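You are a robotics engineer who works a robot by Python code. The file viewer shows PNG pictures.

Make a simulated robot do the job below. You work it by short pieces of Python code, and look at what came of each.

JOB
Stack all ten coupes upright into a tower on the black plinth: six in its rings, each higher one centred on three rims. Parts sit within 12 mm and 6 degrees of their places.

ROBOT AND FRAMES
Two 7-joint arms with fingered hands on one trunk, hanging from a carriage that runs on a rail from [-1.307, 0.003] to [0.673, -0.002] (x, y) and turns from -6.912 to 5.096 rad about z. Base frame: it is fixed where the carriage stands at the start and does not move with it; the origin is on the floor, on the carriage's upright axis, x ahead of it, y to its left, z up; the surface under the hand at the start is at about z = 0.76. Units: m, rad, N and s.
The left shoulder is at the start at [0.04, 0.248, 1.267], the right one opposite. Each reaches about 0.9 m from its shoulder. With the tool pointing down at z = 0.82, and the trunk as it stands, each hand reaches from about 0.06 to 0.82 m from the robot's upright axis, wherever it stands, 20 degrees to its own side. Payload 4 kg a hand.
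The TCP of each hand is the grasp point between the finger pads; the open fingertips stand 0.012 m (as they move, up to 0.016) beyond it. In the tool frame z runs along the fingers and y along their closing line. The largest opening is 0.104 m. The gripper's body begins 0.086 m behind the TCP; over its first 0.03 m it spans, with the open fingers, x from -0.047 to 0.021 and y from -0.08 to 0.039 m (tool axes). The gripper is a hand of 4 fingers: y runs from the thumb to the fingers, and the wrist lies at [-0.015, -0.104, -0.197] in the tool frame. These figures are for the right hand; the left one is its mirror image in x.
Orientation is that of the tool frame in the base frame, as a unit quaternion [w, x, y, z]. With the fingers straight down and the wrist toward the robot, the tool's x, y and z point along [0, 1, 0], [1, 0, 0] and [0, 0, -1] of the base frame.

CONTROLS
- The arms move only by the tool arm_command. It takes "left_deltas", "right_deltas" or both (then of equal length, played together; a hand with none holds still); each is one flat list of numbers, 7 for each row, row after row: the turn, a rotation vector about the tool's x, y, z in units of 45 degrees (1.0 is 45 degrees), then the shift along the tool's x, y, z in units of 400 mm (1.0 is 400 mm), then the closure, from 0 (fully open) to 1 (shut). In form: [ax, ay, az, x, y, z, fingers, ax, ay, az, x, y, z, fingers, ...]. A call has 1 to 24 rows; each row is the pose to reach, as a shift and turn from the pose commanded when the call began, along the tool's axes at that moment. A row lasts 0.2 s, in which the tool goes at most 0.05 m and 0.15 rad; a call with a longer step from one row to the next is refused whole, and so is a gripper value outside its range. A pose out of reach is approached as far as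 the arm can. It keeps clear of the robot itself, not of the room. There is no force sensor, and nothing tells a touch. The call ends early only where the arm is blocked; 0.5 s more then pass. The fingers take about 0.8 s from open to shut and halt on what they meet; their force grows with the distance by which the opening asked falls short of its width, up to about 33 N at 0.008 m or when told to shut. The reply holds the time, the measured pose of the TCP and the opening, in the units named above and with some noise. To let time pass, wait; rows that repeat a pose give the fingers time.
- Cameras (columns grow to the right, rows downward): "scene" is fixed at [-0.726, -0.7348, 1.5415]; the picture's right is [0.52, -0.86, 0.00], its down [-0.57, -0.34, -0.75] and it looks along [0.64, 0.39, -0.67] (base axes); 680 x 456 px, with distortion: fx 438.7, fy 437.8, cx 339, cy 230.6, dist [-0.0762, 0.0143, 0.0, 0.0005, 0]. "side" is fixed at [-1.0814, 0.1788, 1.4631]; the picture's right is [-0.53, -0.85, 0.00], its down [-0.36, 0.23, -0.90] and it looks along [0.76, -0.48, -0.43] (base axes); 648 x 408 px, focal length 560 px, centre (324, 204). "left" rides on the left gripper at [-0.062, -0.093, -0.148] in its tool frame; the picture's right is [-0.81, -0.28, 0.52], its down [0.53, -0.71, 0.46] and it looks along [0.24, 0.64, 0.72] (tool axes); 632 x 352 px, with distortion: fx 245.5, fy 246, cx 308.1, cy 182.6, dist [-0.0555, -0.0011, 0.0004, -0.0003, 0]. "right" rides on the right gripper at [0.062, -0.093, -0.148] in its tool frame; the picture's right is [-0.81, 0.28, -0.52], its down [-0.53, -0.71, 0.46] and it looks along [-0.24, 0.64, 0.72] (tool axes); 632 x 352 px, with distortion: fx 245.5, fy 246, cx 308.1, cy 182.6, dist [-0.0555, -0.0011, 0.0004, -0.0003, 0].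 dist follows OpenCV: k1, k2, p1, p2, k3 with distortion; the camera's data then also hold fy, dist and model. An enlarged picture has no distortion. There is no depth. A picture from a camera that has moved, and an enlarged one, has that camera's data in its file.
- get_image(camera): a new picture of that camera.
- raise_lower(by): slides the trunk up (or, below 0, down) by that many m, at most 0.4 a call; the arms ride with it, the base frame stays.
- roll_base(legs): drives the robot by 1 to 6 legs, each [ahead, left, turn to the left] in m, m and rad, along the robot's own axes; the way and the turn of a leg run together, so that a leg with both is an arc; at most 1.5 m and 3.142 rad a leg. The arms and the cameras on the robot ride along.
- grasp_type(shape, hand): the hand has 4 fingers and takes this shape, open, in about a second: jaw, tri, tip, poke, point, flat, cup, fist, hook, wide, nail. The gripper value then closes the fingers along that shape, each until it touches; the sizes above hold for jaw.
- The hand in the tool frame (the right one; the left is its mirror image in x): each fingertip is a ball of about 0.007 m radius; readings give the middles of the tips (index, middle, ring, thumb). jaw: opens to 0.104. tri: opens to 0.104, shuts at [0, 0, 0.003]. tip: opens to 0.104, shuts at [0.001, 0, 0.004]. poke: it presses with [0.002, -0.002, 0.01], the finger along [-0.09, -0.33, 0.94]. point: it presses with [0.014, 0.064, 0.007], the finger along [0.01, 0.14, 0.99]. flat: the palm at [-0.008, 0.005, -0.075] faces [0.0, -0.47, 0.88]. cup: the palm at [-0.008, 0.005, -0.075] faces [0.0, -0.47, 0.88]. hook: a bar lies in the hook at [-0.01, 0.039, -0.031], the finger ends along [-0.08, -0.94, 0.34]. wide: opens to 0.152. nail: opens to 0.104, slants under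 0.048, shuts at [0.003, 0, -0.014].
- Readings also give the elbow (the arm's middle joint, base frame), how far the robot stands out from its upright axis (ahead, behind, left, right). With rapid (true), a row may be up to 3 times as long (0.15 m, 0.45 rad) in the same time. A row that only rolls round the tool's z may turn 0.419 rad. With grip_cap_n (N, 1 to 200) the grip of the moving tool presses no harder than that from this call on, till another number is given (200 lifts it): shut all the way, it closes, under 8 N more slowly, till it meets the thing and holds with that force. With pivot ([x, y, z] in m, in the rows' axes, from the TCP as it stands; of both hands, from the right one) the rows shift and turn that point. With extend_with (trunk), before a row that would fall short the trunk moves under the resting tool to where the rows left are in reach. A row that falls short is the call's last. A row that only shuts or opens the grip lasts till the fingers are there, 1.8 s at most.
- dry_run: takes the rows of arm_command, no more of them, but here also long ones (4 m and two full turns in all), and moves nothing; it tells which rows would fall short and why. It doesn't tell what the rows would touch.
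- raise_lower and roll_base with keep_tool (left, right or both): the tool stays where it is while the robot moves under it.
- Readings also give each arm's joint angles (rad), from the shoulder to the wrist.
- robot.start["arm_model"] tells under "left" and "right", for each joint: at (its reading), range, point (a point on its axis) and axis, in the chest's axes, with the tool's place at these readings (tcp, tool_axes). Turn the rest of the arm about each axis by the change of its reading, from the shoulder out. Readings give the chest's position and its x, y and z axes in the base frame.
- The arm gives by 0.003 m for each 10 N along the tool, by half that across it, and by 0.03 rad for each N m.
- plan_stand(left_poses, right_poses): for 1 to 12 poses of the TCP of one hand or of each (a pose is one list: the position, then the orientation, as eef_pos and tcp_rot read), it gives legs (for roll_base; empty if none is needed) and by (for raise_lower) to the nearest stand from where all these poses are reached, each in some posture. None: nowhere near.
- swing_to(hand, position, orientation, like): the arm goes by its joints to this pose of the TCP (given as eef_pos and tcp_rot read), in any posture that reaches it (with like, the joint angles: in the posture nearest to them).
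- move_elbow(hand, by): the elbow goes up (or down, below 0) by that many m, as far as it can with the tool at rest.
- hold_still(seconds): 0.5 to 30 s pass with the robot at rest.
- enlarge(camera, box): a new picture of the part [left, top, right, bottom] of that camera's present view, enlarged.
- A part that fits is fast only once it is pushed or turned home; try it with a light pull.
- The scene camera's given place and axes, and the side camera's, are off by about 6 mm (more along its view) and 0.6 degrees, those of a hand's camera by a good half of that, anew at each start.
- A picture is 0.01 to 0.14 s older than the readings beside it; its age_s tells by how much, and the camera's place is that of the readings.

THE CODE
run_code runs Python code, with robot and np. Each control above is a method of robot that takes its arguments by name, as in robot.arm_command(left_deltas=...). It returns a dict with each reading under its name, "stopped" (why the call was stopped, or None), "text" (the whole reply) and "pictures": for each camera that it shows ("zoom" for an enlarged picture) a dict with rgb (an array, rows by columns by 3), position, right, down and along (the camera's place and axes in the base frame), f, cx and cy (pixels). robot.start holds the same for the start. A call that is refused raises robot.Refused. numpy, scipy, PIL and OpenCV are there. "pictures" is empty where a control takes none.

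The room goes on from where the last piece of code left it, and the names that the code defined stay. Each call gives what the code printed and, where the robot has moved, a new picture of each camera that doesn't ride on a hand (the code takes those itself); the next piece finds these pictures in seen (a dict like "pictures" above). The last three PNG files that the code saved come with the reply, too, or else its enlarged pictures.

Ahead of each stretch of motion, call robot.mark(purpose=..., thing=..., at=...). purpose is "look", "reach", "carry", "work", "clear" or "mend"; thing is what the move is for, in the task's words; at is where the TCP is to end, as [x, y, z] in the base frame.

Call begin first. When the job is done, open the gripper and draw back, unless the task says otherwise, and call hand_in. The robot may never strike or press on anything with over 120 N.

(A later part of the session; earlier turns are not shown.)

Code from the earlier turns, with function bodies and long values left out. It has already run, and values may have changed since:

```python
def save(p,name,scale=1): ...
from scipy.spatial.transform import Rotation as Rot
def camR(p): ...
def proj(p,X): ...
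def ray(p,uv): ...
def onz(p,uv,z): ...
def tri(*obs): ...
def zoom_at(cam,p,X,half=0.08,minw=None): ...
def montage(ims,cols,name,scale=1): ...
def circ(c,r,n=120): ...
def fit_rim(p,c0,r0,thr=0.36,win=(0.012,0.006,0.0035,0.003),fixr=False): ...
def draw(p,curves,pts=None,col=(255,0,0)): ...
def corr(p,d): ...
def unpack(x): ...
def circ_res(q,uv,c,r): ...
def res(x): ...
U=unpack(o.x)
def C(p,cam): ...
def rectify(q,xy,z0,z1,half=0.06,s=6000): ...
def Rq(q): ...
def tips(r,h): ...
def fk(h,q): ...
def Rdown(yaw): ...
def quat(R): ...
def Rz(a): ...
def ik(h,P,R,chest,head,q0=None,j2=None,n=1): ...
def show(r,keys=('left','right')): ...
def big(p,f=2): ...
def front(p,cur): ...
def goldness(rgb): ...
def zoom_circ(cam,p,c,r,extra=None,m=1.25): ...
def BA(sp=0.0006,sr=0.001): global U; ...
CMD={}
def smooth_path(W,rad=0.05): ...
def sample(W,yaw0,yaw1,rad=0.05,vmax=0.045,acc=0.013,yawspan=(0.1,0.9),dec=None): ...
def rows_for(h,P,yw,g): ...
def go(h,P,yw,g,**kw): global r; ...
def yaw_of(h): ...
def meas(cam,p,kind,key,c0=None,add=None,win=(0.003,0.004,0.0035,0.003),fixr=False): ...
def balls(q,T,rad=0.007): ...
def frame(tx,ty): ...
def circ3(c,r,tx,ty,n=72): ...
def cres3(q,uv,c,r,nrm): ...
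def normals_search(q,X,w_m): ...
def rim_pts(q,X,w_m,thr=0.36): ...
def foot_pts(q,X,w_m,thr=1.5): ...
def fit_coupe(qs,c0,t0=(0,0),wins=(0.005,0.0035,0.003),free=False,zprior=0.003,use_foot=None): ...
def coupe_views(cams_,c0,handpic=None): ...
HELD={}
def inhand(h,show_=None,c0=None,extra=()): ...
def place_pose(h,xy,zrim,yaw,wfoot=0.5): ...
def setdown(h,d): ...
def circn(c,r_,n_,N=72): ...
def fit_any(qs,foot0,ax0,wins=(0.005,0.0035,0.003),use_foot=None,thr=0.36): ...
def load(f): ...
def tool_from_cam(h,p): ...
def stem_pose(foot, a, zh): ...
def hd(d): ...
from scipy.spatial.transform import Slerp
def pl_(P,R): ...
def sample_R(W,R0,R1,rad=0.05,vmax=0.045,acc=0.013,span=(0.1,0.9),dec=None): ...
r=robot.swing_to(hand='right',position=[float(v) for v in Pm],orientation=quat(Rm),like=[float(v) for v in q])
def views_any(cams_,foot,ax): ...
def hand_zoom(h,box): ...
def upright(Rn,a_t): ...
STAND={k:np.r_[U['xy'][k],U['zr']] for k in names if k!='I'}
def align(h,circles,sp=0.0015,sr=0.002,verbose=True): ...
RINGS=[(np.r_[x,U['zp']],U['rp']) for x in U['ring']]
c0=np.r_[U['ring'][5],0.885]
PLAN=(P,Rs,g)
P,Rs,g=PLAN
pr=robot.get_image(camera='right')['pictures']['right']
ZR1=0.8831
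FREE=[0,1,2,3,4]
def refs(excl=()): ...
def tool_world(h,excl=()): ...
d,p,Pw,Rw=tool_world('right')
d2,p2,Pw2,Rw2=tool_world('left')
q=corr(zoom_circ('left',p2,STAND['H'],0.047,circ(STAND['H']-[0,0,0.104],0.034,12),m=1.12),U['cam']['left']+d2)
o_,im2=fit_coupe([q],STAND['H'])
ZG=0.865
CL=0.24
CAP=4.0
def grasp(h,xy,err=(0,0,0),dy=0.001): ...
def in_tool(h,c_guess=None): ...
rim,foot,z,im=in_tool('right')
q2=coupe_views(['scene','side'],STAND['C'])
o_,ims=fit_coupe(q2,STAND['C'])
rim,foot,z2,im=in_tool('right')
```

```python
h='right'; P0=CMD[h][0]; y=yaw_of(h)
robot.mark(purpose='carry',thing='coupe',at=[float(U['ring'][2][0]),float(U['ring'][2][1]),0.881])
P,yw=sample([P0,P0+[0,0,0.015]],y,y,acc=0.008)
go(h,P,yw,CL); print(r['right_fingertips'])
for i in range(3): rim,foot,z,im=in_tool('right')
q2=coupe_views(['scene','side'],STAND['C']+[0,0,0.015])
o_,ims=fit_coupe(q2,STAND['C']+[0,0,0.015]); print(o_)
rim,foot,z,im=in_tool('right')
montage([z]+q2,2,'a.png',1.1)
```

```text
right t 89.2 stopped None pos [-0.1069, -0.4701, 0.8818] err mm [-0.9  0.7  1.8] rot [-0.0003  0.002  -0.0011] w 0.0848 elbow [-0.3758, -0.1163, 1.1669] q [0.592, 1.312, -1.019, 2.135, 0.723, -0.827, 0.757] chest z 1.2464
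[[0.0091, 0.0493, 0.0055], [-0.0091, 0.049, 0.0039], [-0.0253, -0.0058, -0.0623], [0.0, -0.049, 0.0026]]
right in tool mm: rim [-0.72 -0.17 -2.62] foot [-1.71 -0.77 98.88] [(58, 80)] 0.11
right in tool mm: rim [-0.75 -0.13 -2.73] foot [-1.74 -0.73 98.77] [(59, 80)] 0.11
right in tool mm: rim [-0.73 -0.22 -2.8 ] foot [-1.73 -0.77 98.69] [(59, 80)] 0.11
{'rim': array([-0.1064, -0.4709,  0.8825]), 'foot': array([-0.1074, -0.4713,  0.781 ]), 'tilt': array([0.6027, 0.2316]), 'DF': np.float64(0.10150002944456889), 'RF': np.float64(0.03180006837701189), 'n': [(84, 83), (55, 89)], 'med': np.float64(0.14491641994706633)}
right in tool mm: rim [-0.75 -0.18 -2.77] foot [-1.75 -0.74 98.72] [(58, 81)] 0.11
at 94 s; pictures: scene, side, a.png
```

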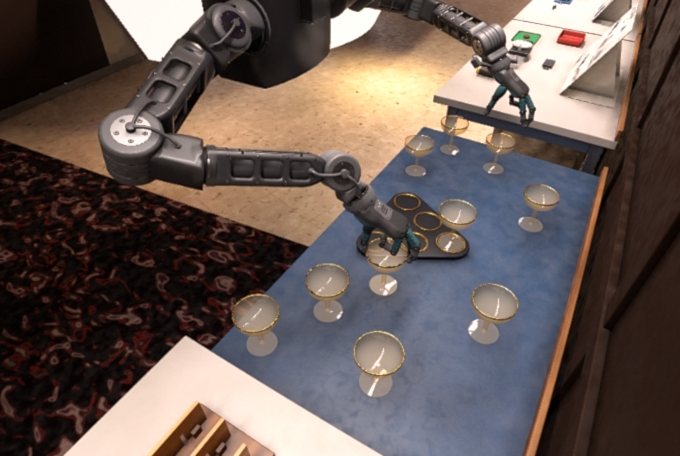

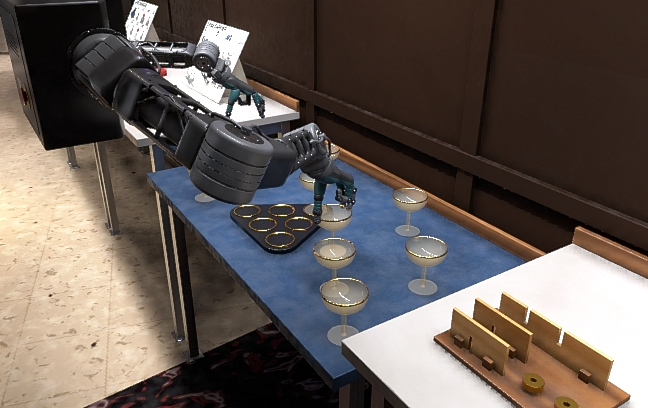

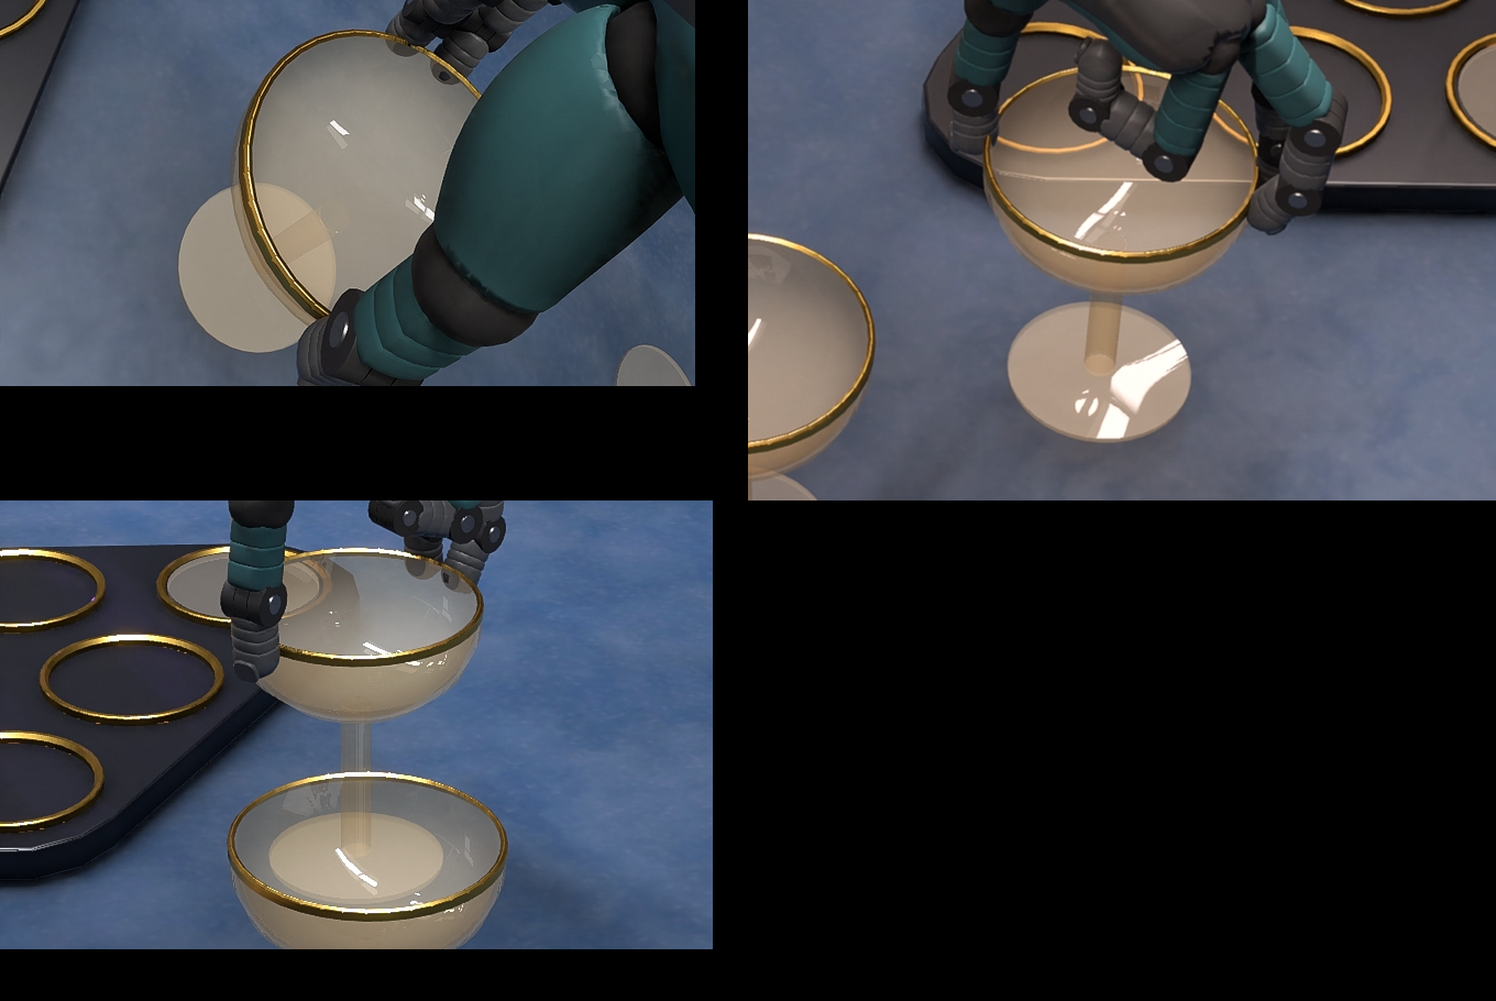

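```python
def coupe_pts():
    pts=[]
    for dz,rad in ((0.0017,0.0448),(-0.008,0.0437),(-0.018,0.040),(-0.028,0.032),(-0.036,0.02),(-0.07,0.0055),(-0.1047,0.0318),(-0.1047,0.015)):
        pts.append(circ(np.array([0,0,dz]),rad,24))
    return np.vstack(pts)
CP=coupe_pts()
def dist_to(pts,c):
    # distance to a standing coupe, taken as solid bowl + stem + foot
    d=pts-c; rr=np.hypot(d[:,0],d[:,1]); z=d[:,2]
    prof=np.array([(0,0.0017),(0.015,0.0017),(0.03,0.0017),(0.038,0.0017),(0.0448,0.0017),(0.0445,-0.003),(0.0437,-0.008),(0.042,-0.013),(0.040,-0.018),(0.036,-0.023),(0.032,-0.028),(0.02,-0.036),(0.0055,-0.042),(0.0055,-0.07),(0.0055,-0.1),(0.02,-0.1015),(0.0318,-0.1015)])
    dd=np.hypot(rr[:,None]-prof[:,0],z[:,None]-prof[:,1]).min(1)
    dd=np.where((rr<0.0448)&(z>0.0017),z-0.0017,dd)
    ins=(z<0.0017)&(z>-0.042)&(rr<np.interp(-z,-prof[4:13,1],prof[4:13,0]))
    return np.where(ins,-dd,dd)
def check(h,P,yw,held=True,excl=(),opened=False):
    P=np.vstack([CMD[h][0],P]); yw=np.r_[yaw_of(h),yw]; t=np.linspace(0,len(P)-1,len(P)*4)
    Pi=np.array([np.interp(t,np.arange(len(P)),P[:,j]) for j in range(3)]).T; yi=np.interp(t,np.arange(len(P)),yw)
    w=0.06 if opened else 0.052
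    ft=np.array([[0.009,w,0.004],[-0.009,w,0.004],[0,-w,0.003],[0.009,w+0.008,-0.03],[-0.009,w+0.008,-0.03]])
    out={}
    for k,c in STAND.items():
        if k in excl: continue
        m=9
        for p_,y_ in zip(Pi,yi):
            m=min(m,(dist_to(p_+ft@Rdown(y_).T,c)-0.009).min())
            if held: m=min(m,dist_to(p_+[0,0,0.0027]+CP,c).min())
        if m<0.05: out[k]=round(m*1000)
    print('clearance mm',out); return out
def dry(h,P,yw,g):
    d=robot.dry_run(**{h+'_deltas':rows_for(h,P,yw,g)}); ok='every row' in d['text']
    if not ok: print(d['text'])
    return ok
del STAND['C']
HELD[h]=dict(rim=rim,foot=foot)
yaw=-60; G=place_pose(h,U['ring'][2],ZR1,yaw); P0=CMD[h][0]
W=[P0,np.r_[P0[:2],0.918],np.r_[0.07,-0.415,0.92],np.r_[G[:2]+0.03*hd(80)[:2],0.918],G+0.003*hd(60)+[0,0,0.012]]
P,yw=sample(W,yaw_of(h),yaw,rad=[0.03,0.06,0.03],acc=0.011,dec=0.007); print(len(P),G)
check(h,P,yw); assert dry(h,P,yw,CL)
robot.mark(purpose='carry',thing='coupe',at=[float(v) for v in G])
go(h,P,yw,CL)
def hover_measure(h,fixed=('scene','side')):
    P,R=CMD[h]; c0=P+R@HELD[h]['rim']
    d,p=align(h,[x for x in refs() if np.linalg.norm(x[0][:2]-c0[:2])<0.3])
    z=zoom_circ(h,p,c0,0.047,circ(c0-[0,0,0.104],0.034,12),m=1.12); qh=corr(z,U['cam'][h]+d)
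    o1,ims=fit_coupe([qh],c0,zprior=0.002)
    Pt,Rt=tool_from_cam(h,corr(p,d))
    print(' hand cam: rim',o1['rim'],'foot',o1['foot'],'tilt',o1['tilt'].round(2),o1['n'],round(o1['med'],2),'| in tool',(Rt.T@(o1['rim']-Pt)*1000).round(1),(Rt.T@(o1['foot']-Pt)*1000).round(1))
    qs=coupe_views(list(fixed),c0)
    o2,im2=fit_coupe(qs,o1['rim'],zprior=0.002)
    print(' fixed   : rim',o2['rim'],'foot',o2['foot'],'tilt',o2['tilt'].round(2),o2['n'],round(o2['med'],2))
    o3,im3=fit_coupe([qh]+qs,o1['rim'],zprior=0.002)
    print(' all     : rim',o3['rim'],'foot',o3['foot'],'tilt',o3['tilt'].round(2),o3['n'],round(o3['med'],2))
    montage(im3+[p],2,'a.png',1.1)
    return o1,o2,o3
o1,o2,o3=hover_measure(h); print('target',U['ring'][2],ZR1)
```

```text
13 [ 0.1517 -0.4717  0.8803]
clearance mm {'r5': 10}
right t 98.8 stopped None pos [0.1529, -0.4681, 0.8928] err mm [-0.3  1.   0.5] rot [ 0.0035 -0.0053 -0.0047] w 0.082 elbow [-0.2379, -0.2437, 1.0548] q [0.766, 0.627, -1.176, 2.032, 0.518, -1.232, 0.745] chest z 1.2491
align right d mm/mrad [ 0.6  0.7  0.2  0.6 -0.4 -0.1] [90, 48, 38, 86, 29] med 0.14
 hand cam: rim [ 0.1515 -0.4693  0.8967] foot [ 0.1518 -0.4696  0.7952] tilt [-0.17  0.16] [(46, 55)] 0.12 | in tool [-1.  -1.4 -4.5] [-0.7 -1.  97. ]
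 fixed   : rim [ 0.1514 -0.4703  0.8947] foot [ 0.153  -0.4691  0.7932] tilt [-0.93 -0.66] [(67, 76), (0, 31)] 0.2
 all     : rim [ 0.1516 -0.4701  0.8946] foot [ 0.1531 -0.469   0.7931] tilt [-0.83 -0.6 ] [(47, 58), (70, 76), (0, 31)] 0.26
target [ 0.1504 -0.4719] 0.8831
at 102 s; pictures: scene, side, a.png
```

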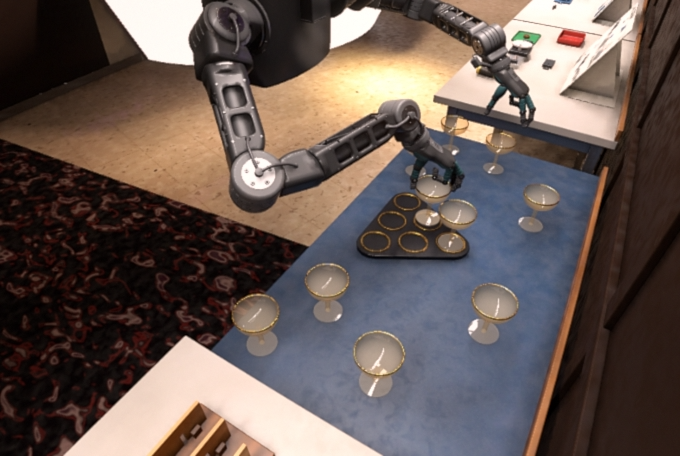

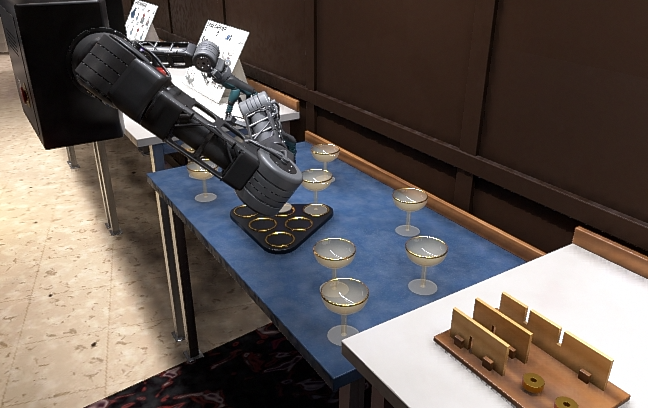

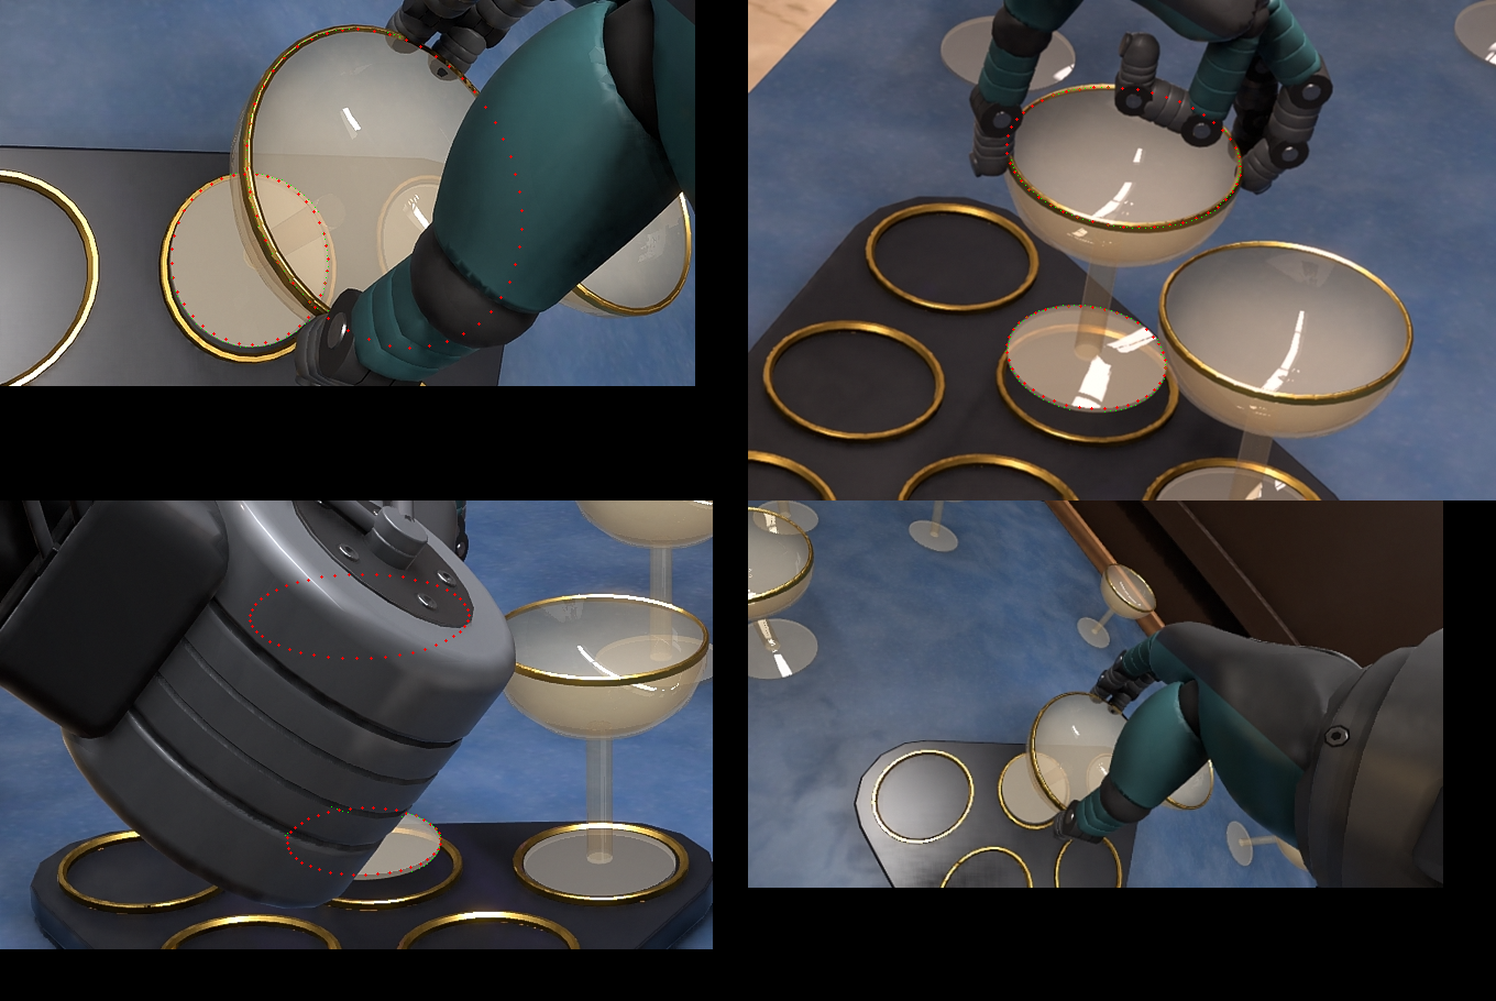

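```python
def setdown(h,o,xy,zrim,gap=0.0007,wf=0.75):
    P0=CMD[h][0]; y=yaw_of(h)
    edge=0.0318*np.radians(np.hypot(*o['tilt']))
    d=np.r_[np.array(xy)-(wf*o['foot']+(1-wf)*o['rim'])[:2],zrim+max(gap,edge+0.0003)-o['rim'][2]]; print('move mm',(d*1000).round(1))
    assert np.abs(d[:2]).max()<0.008 and -0.025<d[2]<0
    robot.mark(purpose='carry',thing='coupe',at=[float(v) for v in P0+d])
    fz=np.array([0.25,0.65,0.9,1.0]); fx=np.array([0.5,0.95,1,1])
    P=np.c_[P0[0]+fx*d[0],P0[1]+fx*d[1],P0[2]+fz*d[2]]
    go(h,P,np.full(4,y),CL)
def release_plan(h,G,yaw,zvia=None,rad=0.04):
    P0=CMD[h][0]; y=yaw_of(h); zv=max(P0[2]+0.06,G[2]+0.015) if zvia is None else zvia
    W=[P0,np.r_[P0[:2],zv],np.r_[G[:2],max(zv,G[2]+0.02)],G]
    P,yw=sample(W,y,yaw,rad=[min(rad,zv-P0[2]-0.025),0.05],acc=0.012,dec=0.01,yawspan=(0.15,0.9))
    return np.vstack([P0,P]),np.r_[y,yw]
def release(h,key,xy,zrim,G,yaw,**kw):
    P,yw=release_plan(h,G,yaw,**kw); STAND[key]=np.r_[xy,zrim]
    check(h,P,yw,held=False,opened=True); assert dry(h,P,yw,0)
    return P,yw
def verify(key,cams_=('scene','side')):
    qs=coupe_views(list(cams_),STAND[key]); o_,ims=fit_coupe(qs,STAND[key],zprior=0.002)
    print(key,'rim',o_['rim'],'foot',o_['foot'],'tilt',o_['tilt'].round(2),o_['n'],round(o_['med'],2),'off mm',((o_['rim']-STAND[key])*1000).round(1))
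    return o_,ims
Gn=np.r_[STAND['B'][:2],0.925]
Pt,yt=release(h,'r2',U['ring'][2],ZR1,Gn,-70)   # check only
setdown(h,o3,U['ring'][2],ZR1)
P,yw=release_plan(h,Gn,-70)
robot.mark(purpose='clear',thing='coupe',at=[float(v) for v in Gn])
go(h,P,yw,0); FREE.remove(2)
o_,ims=verify('r2'); o5,im5=verify('r5'); montage(ims,2,'a.png')
```

```text
clearance mm {'B': 45, 'r5': 24, 'r2': 6}
move mm [ -2.3  -2.6 -10.6]
right t 105.4 stopped None pos [0.1517, -0.4706, 0.8822] err mm [0.8 1.1 0.5] rot [-0.0009 -0.0044 -0.0003] w 0.0845 elbow [-0.2342, -0.24, 1.0553] q [0.752, 0.628, -1.182, 2.011, 0.506, -1.206, 0.738] chest z 1.2491
right t 109.6 stopped None pos [-0.2265, -0.3965, 0.9243] err mm [-0.5  0.4 -0.7] rot [-0.0016 -0.0023  0.0033] w 0.1035 elbow [-0.3877, -0.0278, 1.3108] q [0.522, 1.847, -1.052, 2.218, 1.236, -0.386, 0.307] chest z 1.2478
r2 rim [ 0.1491 -0.4711  0.8832] foot [ 0.1499 -0.4714  0.7817] tilt [-0.48  0.17] [(94, 15), (83, 3)] 0.18 off mm [-1.4  0.8  0.1]
r5 rim [ 0.1032 -0.5538  0.8833] foot [ 0.104  -0.554   0.7818] tilt [-0.43  0.11] [(105, 22), (21, 28)] 0.21 off mm [-0.2  0.   0.2]
at 111 s; pictures: scene, side, a.png
```

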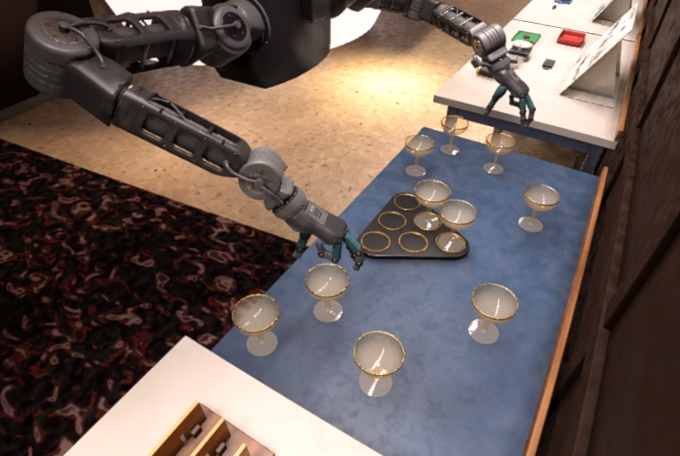

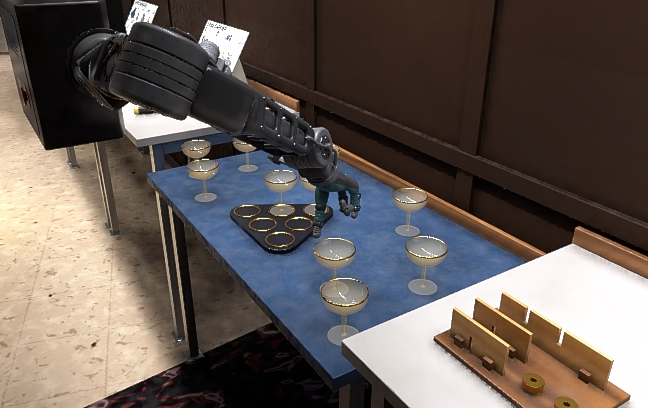

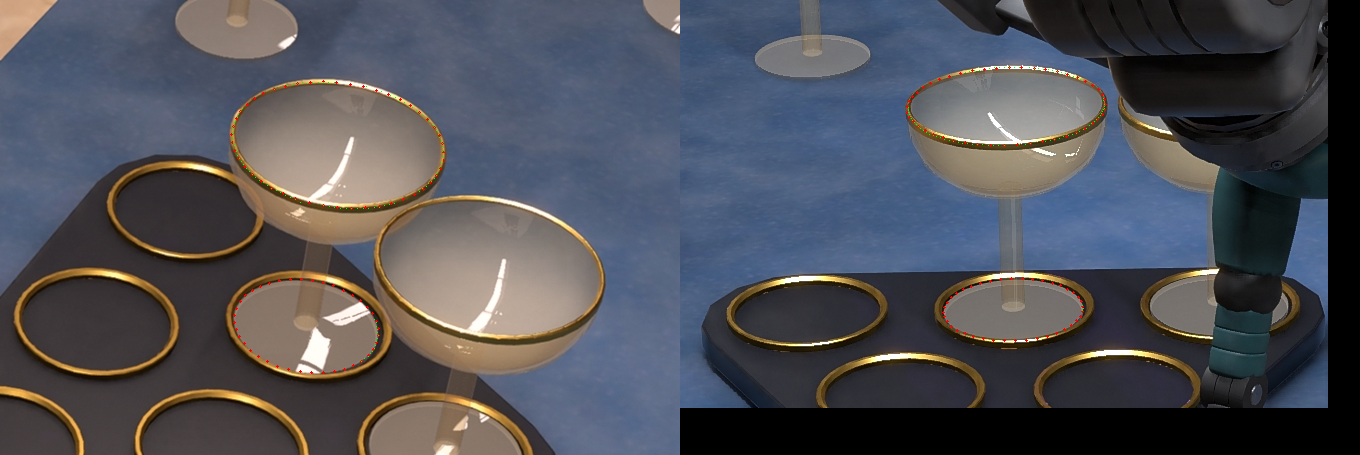

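```python
STAND['r2']=np.array([0.1491,-0.4711,ZR1])
def pick(h,key):
    P0,R=CMD[h]
    p=robot.get_image(camera=h)['pictures'][h]; Pc,Rc=tool_from_cam(h,p); c=STAND[key]
    z=zoom_circ(h,p,c,0.047,circ(c-[0,0,0.104],0.034,12),m=1.12)
    o_,ims=fit_coupe([C(z,h)],c,zprior=0.001)
    e_cam=(Pc-P0)-(o_['rim']-c); e_read=np.array(r[h+'_eef_pos'])-P0
    print('TCP error mm: camera',(e_cam*1000).round(1),'reading',(e_read*1000).round(1),o_['n'],round(o_['med'],2))
    assert np.abs(e_cam).max()<0.004 and min(o_['n'][0])>40
    e=0.6*e_cam+0.4*e_read
    grasp(h,c[:2],err=e,dy=0.0007)
    rim,foot,z,im=in_tool(h)
    assert 0.08<r[h+'_gripper_width']<0.09 and np.abs(rim-[0,0,-0.003]).max()<0.003 and np.abs(foot[:2]).max()<0.004
    HELD[h]=dict(rim=np.r_[rim[:2],-0.0027],foot=np.r_[foot[:2],0.0988]); del STAND[key]
    return z
h='left'
z=pick(h,'H')
yaw=-120; G=place_pose(h,U['ring'][4],ZR1,yaw); P0=CMD[h][0]
W=[P0,np.r_[P0[:2],1.015],np.r_[G[:2]+0.018*hd(150)[:2],1.018],G+0.003*hd(150)+[0,0,0.012]]
P,yw=sample(W,yaw_of(h),yaw,rad=[0.09,0.035],acc=0.011,dec=0.007); print(len(P),G)
check(h,P,yw); print(dry(h,P,yw,CL))
```

```text
TCP error mm: camera [-1.3  1.6  1. ] reading [0.9 0.5 0.2] [(93, 83)] 0.08
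left t 116.5 stopped None pos [0.5179, -0.5471, 0.8637] err mm [-0.9  0.3 -0.6] rot [ 0.      0.     -0.0001] w 0.089 elbow [0.7144, -0.143, 1.125] q [0.599, 1.136, -0.915, 1.836, 0.756, -0.874, 0.682] chest z 1.2478
[[-0.0089, 0.0502, 0.0052], [0.009, 0.0488, 0.0042], [0.0247, -0.0076, -0.0603], [-0.0002, -0.051, 0.0033]]
left in tool mm: rim [ 0.84 -1.14 -2.97] foot [ 1.23 -1.94 98.52] [(46, 84)] 0.09
21 [ 0.0541 -0.4725  0.8804]
clearance mm {'r5': 10, 'r2': 9}
True
at 116 s; pictures: scene, side, 245_zoom.png, 248_zoom.png
```

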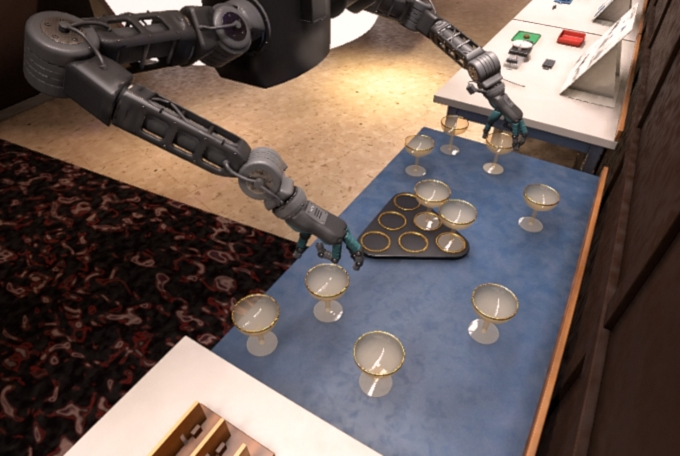

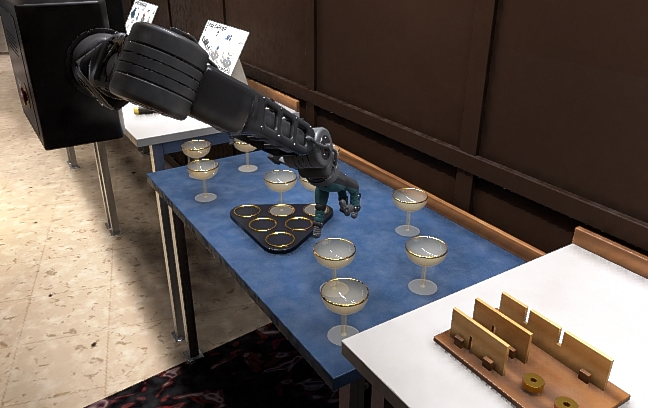

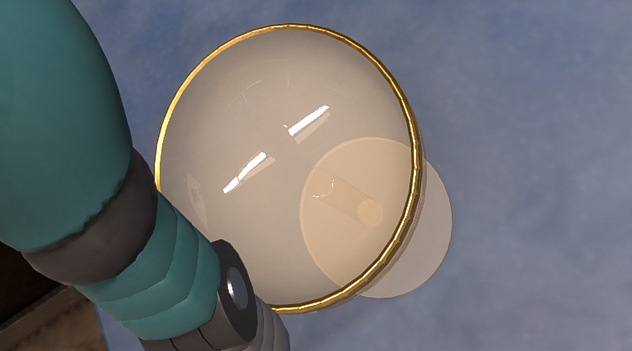

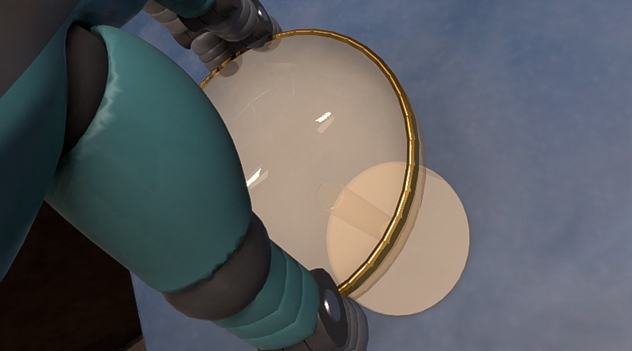

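```python
robot.mark(purpose='carry',thing='coupe',at=[float(v) for v in G])
go(h,P,yw,CL)
o1,o2,o3=hover_measure(h); print('target',U['ring'][4],ZR1)
```

```text
left t 121.0 stopped None pos [0.0521, -0.4717, 0.8912] err mm [ 0.6 -0.7 -1.2] rot [-0.0009  0.0044 -0.006 ] w 0.0893 elbow [0.4568, -0.3024, 1.0561] q [0.915, 0.173, -1.347, 1.689, 0.433, -1.302, 0.902] chest z 1.2481
align left d mm/mrad [-2.   0.2 -0.1  0.1  0.4 -1.3] [90, 47, 52, 88, 20, 23] med 0.18
 hand cam: rim [ 0.0541 -0.4712  0.8954] foot [ 0.0582 -0.4727  0.794 ] tilt [-2.31  0.89] [(46, 59)] 0.14 | in tool [ 0.9 -0.9 -2.8] [ 4.9 -1.7 98.6]
 fixed   : rim [ 0.0536 -0.4711  0.8946] foot [ 0.0587 -0.4729  0.7933] tilt [-2.91  1.04] [(53, 76), (58, 72)] 0.25
 all     : rim [ 0.0538 -0.4714  0.8946] foot [ 0.0588 -0.473   0.7933] tilt [-2.84  0.91] [(47, 73), (57, 76), (56, 69)] 0.2
target [ 0.0558 -0.4717] 0.8831
at 121 s; pictures: scene, side, a.png
```

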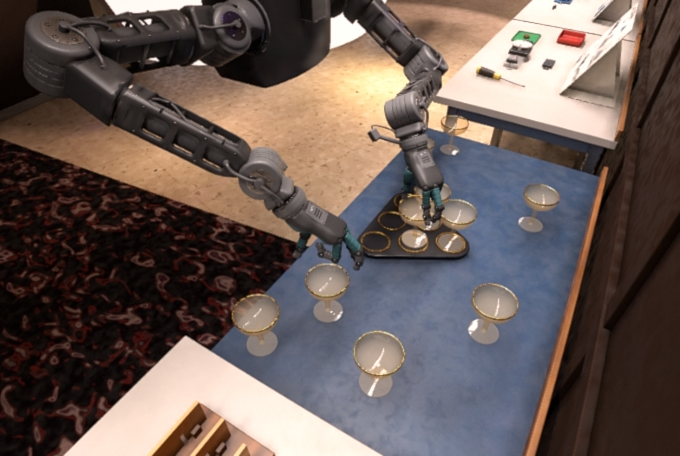

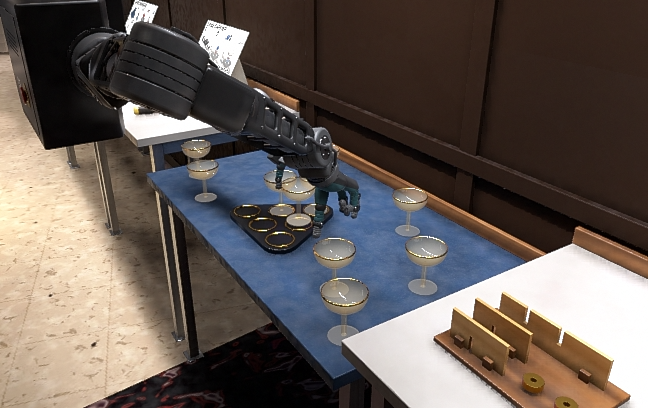

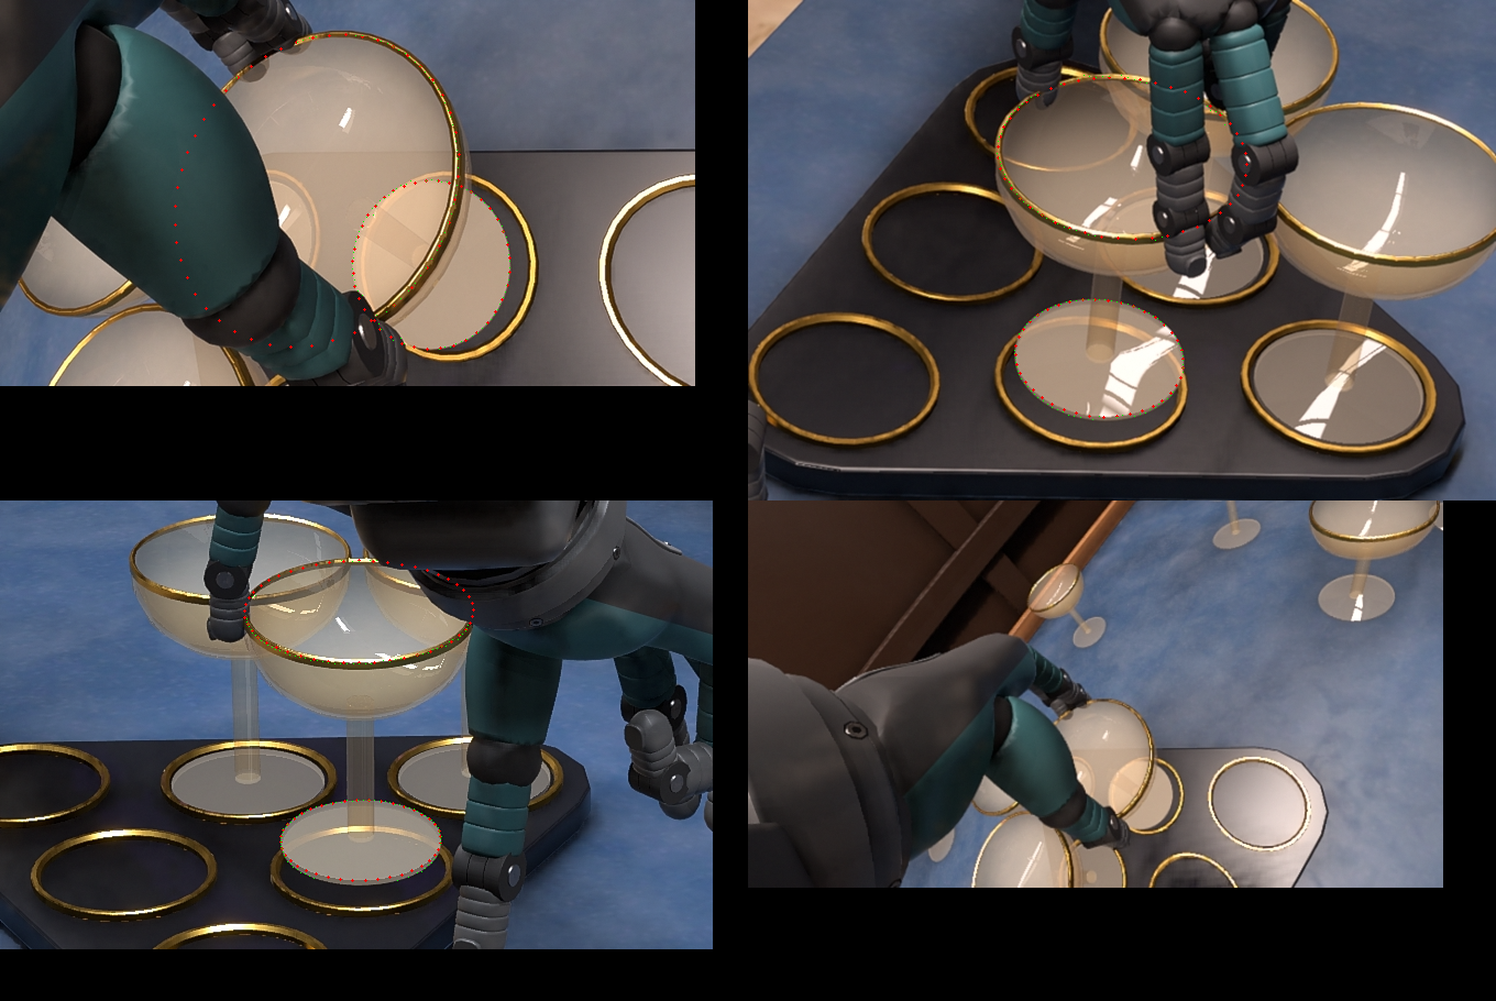

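```python
def adjust(h,o,xy,zrim,gap,n=4,straighten=True):
    P0,R0_=CMD[h]; n_=frame(*np.radians(o['tilt']))[2]
    a_t=R0_.T@n_; rim_t=R0_.T@(o['rim']-P0); foot_t=R0_.T@(o['foot']-P0)
    R1_=upright(R0_,a_t) if straighten else R0_
    edge=0 if straighten else 0.0318*np.radians(np.hypot(*o['tilt']))
    G=np.r_[np.array(xy)-(R1_@(0.75*foot_t+0.25*rim_t))[:2],zrim+max(gap,edge+0.0003)-(R1_@rim_t)[2]]
    d=G-P0; print('move mm',(d*1000).round(1),'turn deg',np.degrees(Rot.from_matrix(R0_.T@R1_).magnitude()).round(2))
    assert np.abs(d[:2]).max()<0.008 and -0.025<d[2]<0
    robot.mark(purpose='carry',thing='coupe',at=[float(v) for v in G])
    fz={4:[0.25,0.65,0.9,1.0],3:[0.35,0.8,1.0]}[n]; fx={4:[0.4,0.85,1,1],3:[0.6,1,1]}[n]
    sl_=Slerp([0,1],Rot.from_matrix([R0_,R1_]))
    P=np.array([P0+d*[a,a,b] for a,b in zip(fx,fz)]); go(h,P,[sl_(a).as_matrix() for a in fx],CL)
adjust(h,o3,U['ring'][4]+[-0.0005,0.0003],ZR1,0.004)
o1,o2,o3=hover_measure(h); print('target',U['ring'][4],ZR1)
```

```text
move mm [ 1.4  0.  -7.4] turn deg 2.98
left t 122.2 stopped None pos [0.0522, -0.4713, 0.8841] err mm [-0.8 -0.3 -0.9] rot [ 0.0013 -0.0005 -0.0055] w 0.0893 elbow [0.4639, -0.2931, 1.0506] q [0.887, 0.199, -1.332, 1.695, 0.44, -1.241, 0.906] chest z 1.2481
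align left d mm/mrad [-0.5  0.4 -0.6 -1.2 -1.2 -1.7] [90, 43, 67, 87, 15, 35] med 0.22
 hand cam: rim [ 0.0546 -0.473   0.8845] foot [ 0.0523 -0.4748  0.783 ] tilt [1.31 1.04] [(47, 48)] 0.11 | in tool [1.3 0.7 0.1] [  5.5   2.3 101.5]
 fixed   : rim [ 0.0549 -0.4715  0.8867] foot [ 0.0553 -0.4717  0.7852] tilt [-0.24  0.1 ] [(53, 42), (63, 47)] 0.35
 all     : rim [ 0.0549 -0.4717  0.8866] foot [ 0.0549 -0.4716  0.7851] tilt [ 0.01 -0.04] [(46, 65), (53, 39), (64, 65)] 0.34
target [ 0.0558 -0.4717] 0.8831
at 122 s; pictures: scene, side, a.png
```

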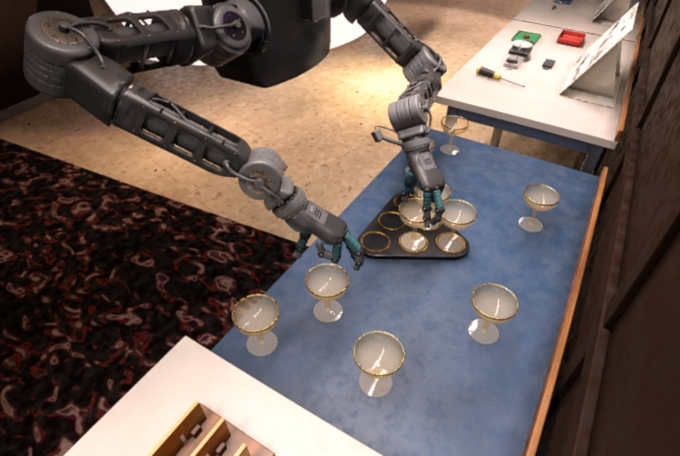

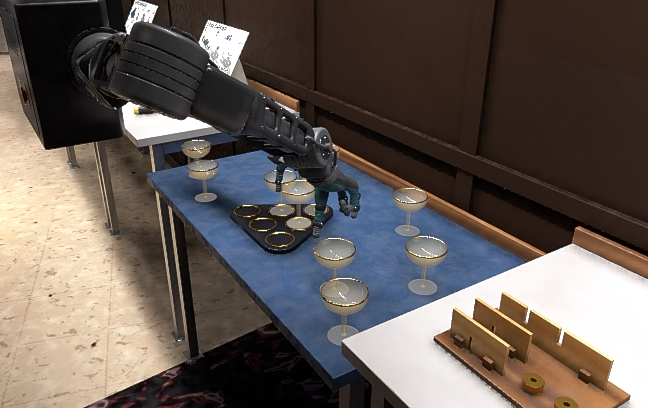

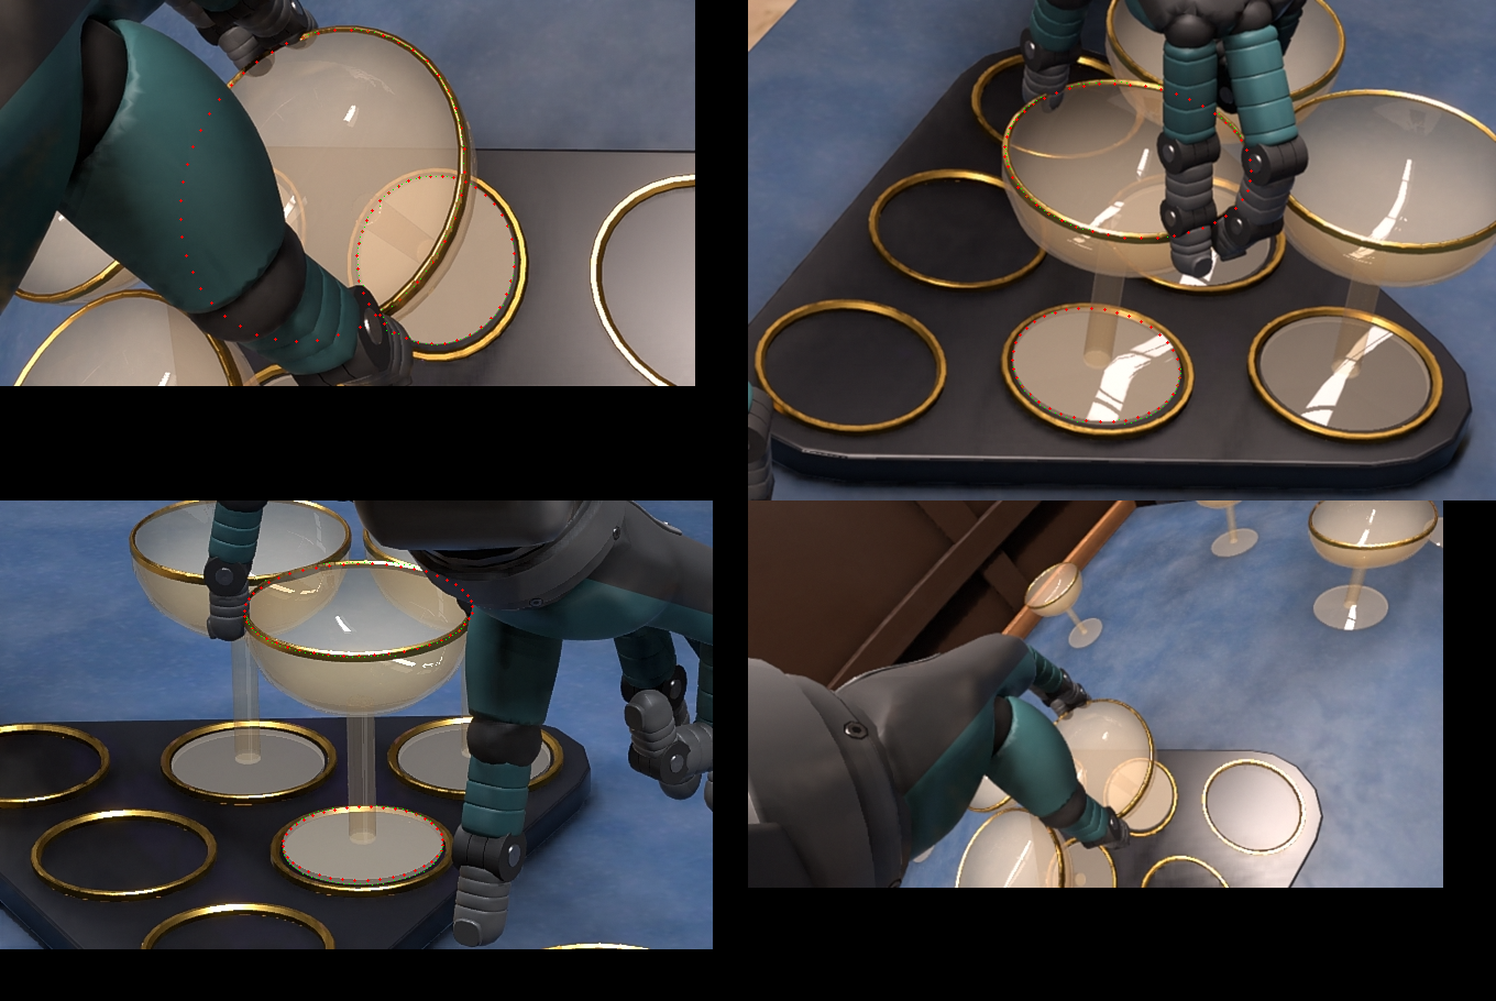

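```python
adjust(h,o3,U['ring'][4]+[-0.0005,0.0002],ZR1,0.0007,n=3,straighten=False)
P0,R0_=CMD[h]
robot.mark(purpose='clear',thing='coupe',at=[float(v) for v in P0+[0,0,0.09]])
go(h,np.array([P0]),[R0_],0)
assert r['left_gripper_width']>0.095
r=robot.raise_lower(by=0.09,keep_tool='right'); show(r)
CMD[h]=(P0+[0,0,0.09],R0_)
STAND['r4']=np.r_[U['ring'][4],ZR1]; FREE.remove(4)
Gn=np.r_[STAND['F'][:2],0.925]; P0=CMD[h][0]
P,Rs=sample_R([P0,np.r_[Gn[:2],P0[2]],Gn],R0_,Rdown(-85),rad=0.07,acc=0.012,dec=0.01,span=(0,0.9))
assert dry(h,P,Rs,0)
robot.mark(purpose='reach',thing='coupe',at=[float(Gn[0]),float(Gn[1]),ZG])
go(h,P,Rs,0)
o_,ims=verify('r4'); verify('r5'); verify('r2'); montage(ims,2,'a.png')
```

```text
move mm [ 0.4  0.1 -2.8] turn deg 0.0
left t 123.1 stopped None pos [0.0534, -0.4703, 0.8807] err mm [ 0.   0.6 -1.5] rot [ 0.0013 -0.0005 -0.0055] w 0.0893 elbow [0.4668, -0.2914, 1.0499] q [0.881, 0.201, -1.333, 1.695, 0.436, -1.237, 0.908] chest z 1.2481
left t 124.3 stopped None pos [0.0536, -0.4704, 0.881] err mm [ 0.2  0.5 -1.2] rot [ 0.0013 -0.0005 -0.0055] w 0.1028 elbow [0.4668, -0.2914, 1.0499] q [0.881, 0.202, -1.333, 1.695, 0.436, -1.237, 0.908] chest z 1.2481
t 126.3 stopped None
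left [0.0529, -0.4721, 0.9714] [-0.001, 0.966, -0.256, -0.026] w 0.1028 q [0.895, 0.204, -1.346, 1.696, 0.445, -1.234, 0.918] elbow [0.4659, -0.2977, 1.1398]
right [-0.2262, -0.3976, 0.9253] [0.001, 0.985, 0.172, -0.001] w 0.1035 q [0.478, 1.656, -1.189, 2.073, 0.848, -0.307, 0.548] elbow [-0.3948, -0.0526, 1.341]
chest [0.1814, -0.0009, 1.3381]
left t 129.3 stopped None pos [0.3769, -0.3392, 0.9248] err mm [ 0.7  0.  -0.2] rot [-0.0021  0.0019 -0.0048] w 0.1028 elbow [0.7082, -0.1242, 1.1901] q [0.48, 1.117, -1.312, 2.429, 0.061, -1.36, 1.51] chest z 1.3383
r4 rim [ 0.0562 -0.4703  0.8832] foot [ 0.0567 -0.4706  0.7817] tilt [-0.29  0.18] [(79, 24), (77, 11)] 0.21 off mm [0.4 1.4 0.1]
r5 rim [ 0.1033 -0.5538  0.8833] foot [ 0.1039 -0.554   0.7818] tilt [-0.38  0.09] [(102, 20), (17, 29)] 0.2 off mm [-0.1  0.   0.2]
r2 rim [ 0.149  -0.4711  0.8832] foot [ 0.1496 -0.4714  0.7817] tilt [-0.33  0.18] [(87, 37), (78, 6)] 0.21 off mm [-0.1  0.   0.1]
at 129 s; pictures: scene, side, a.png
```

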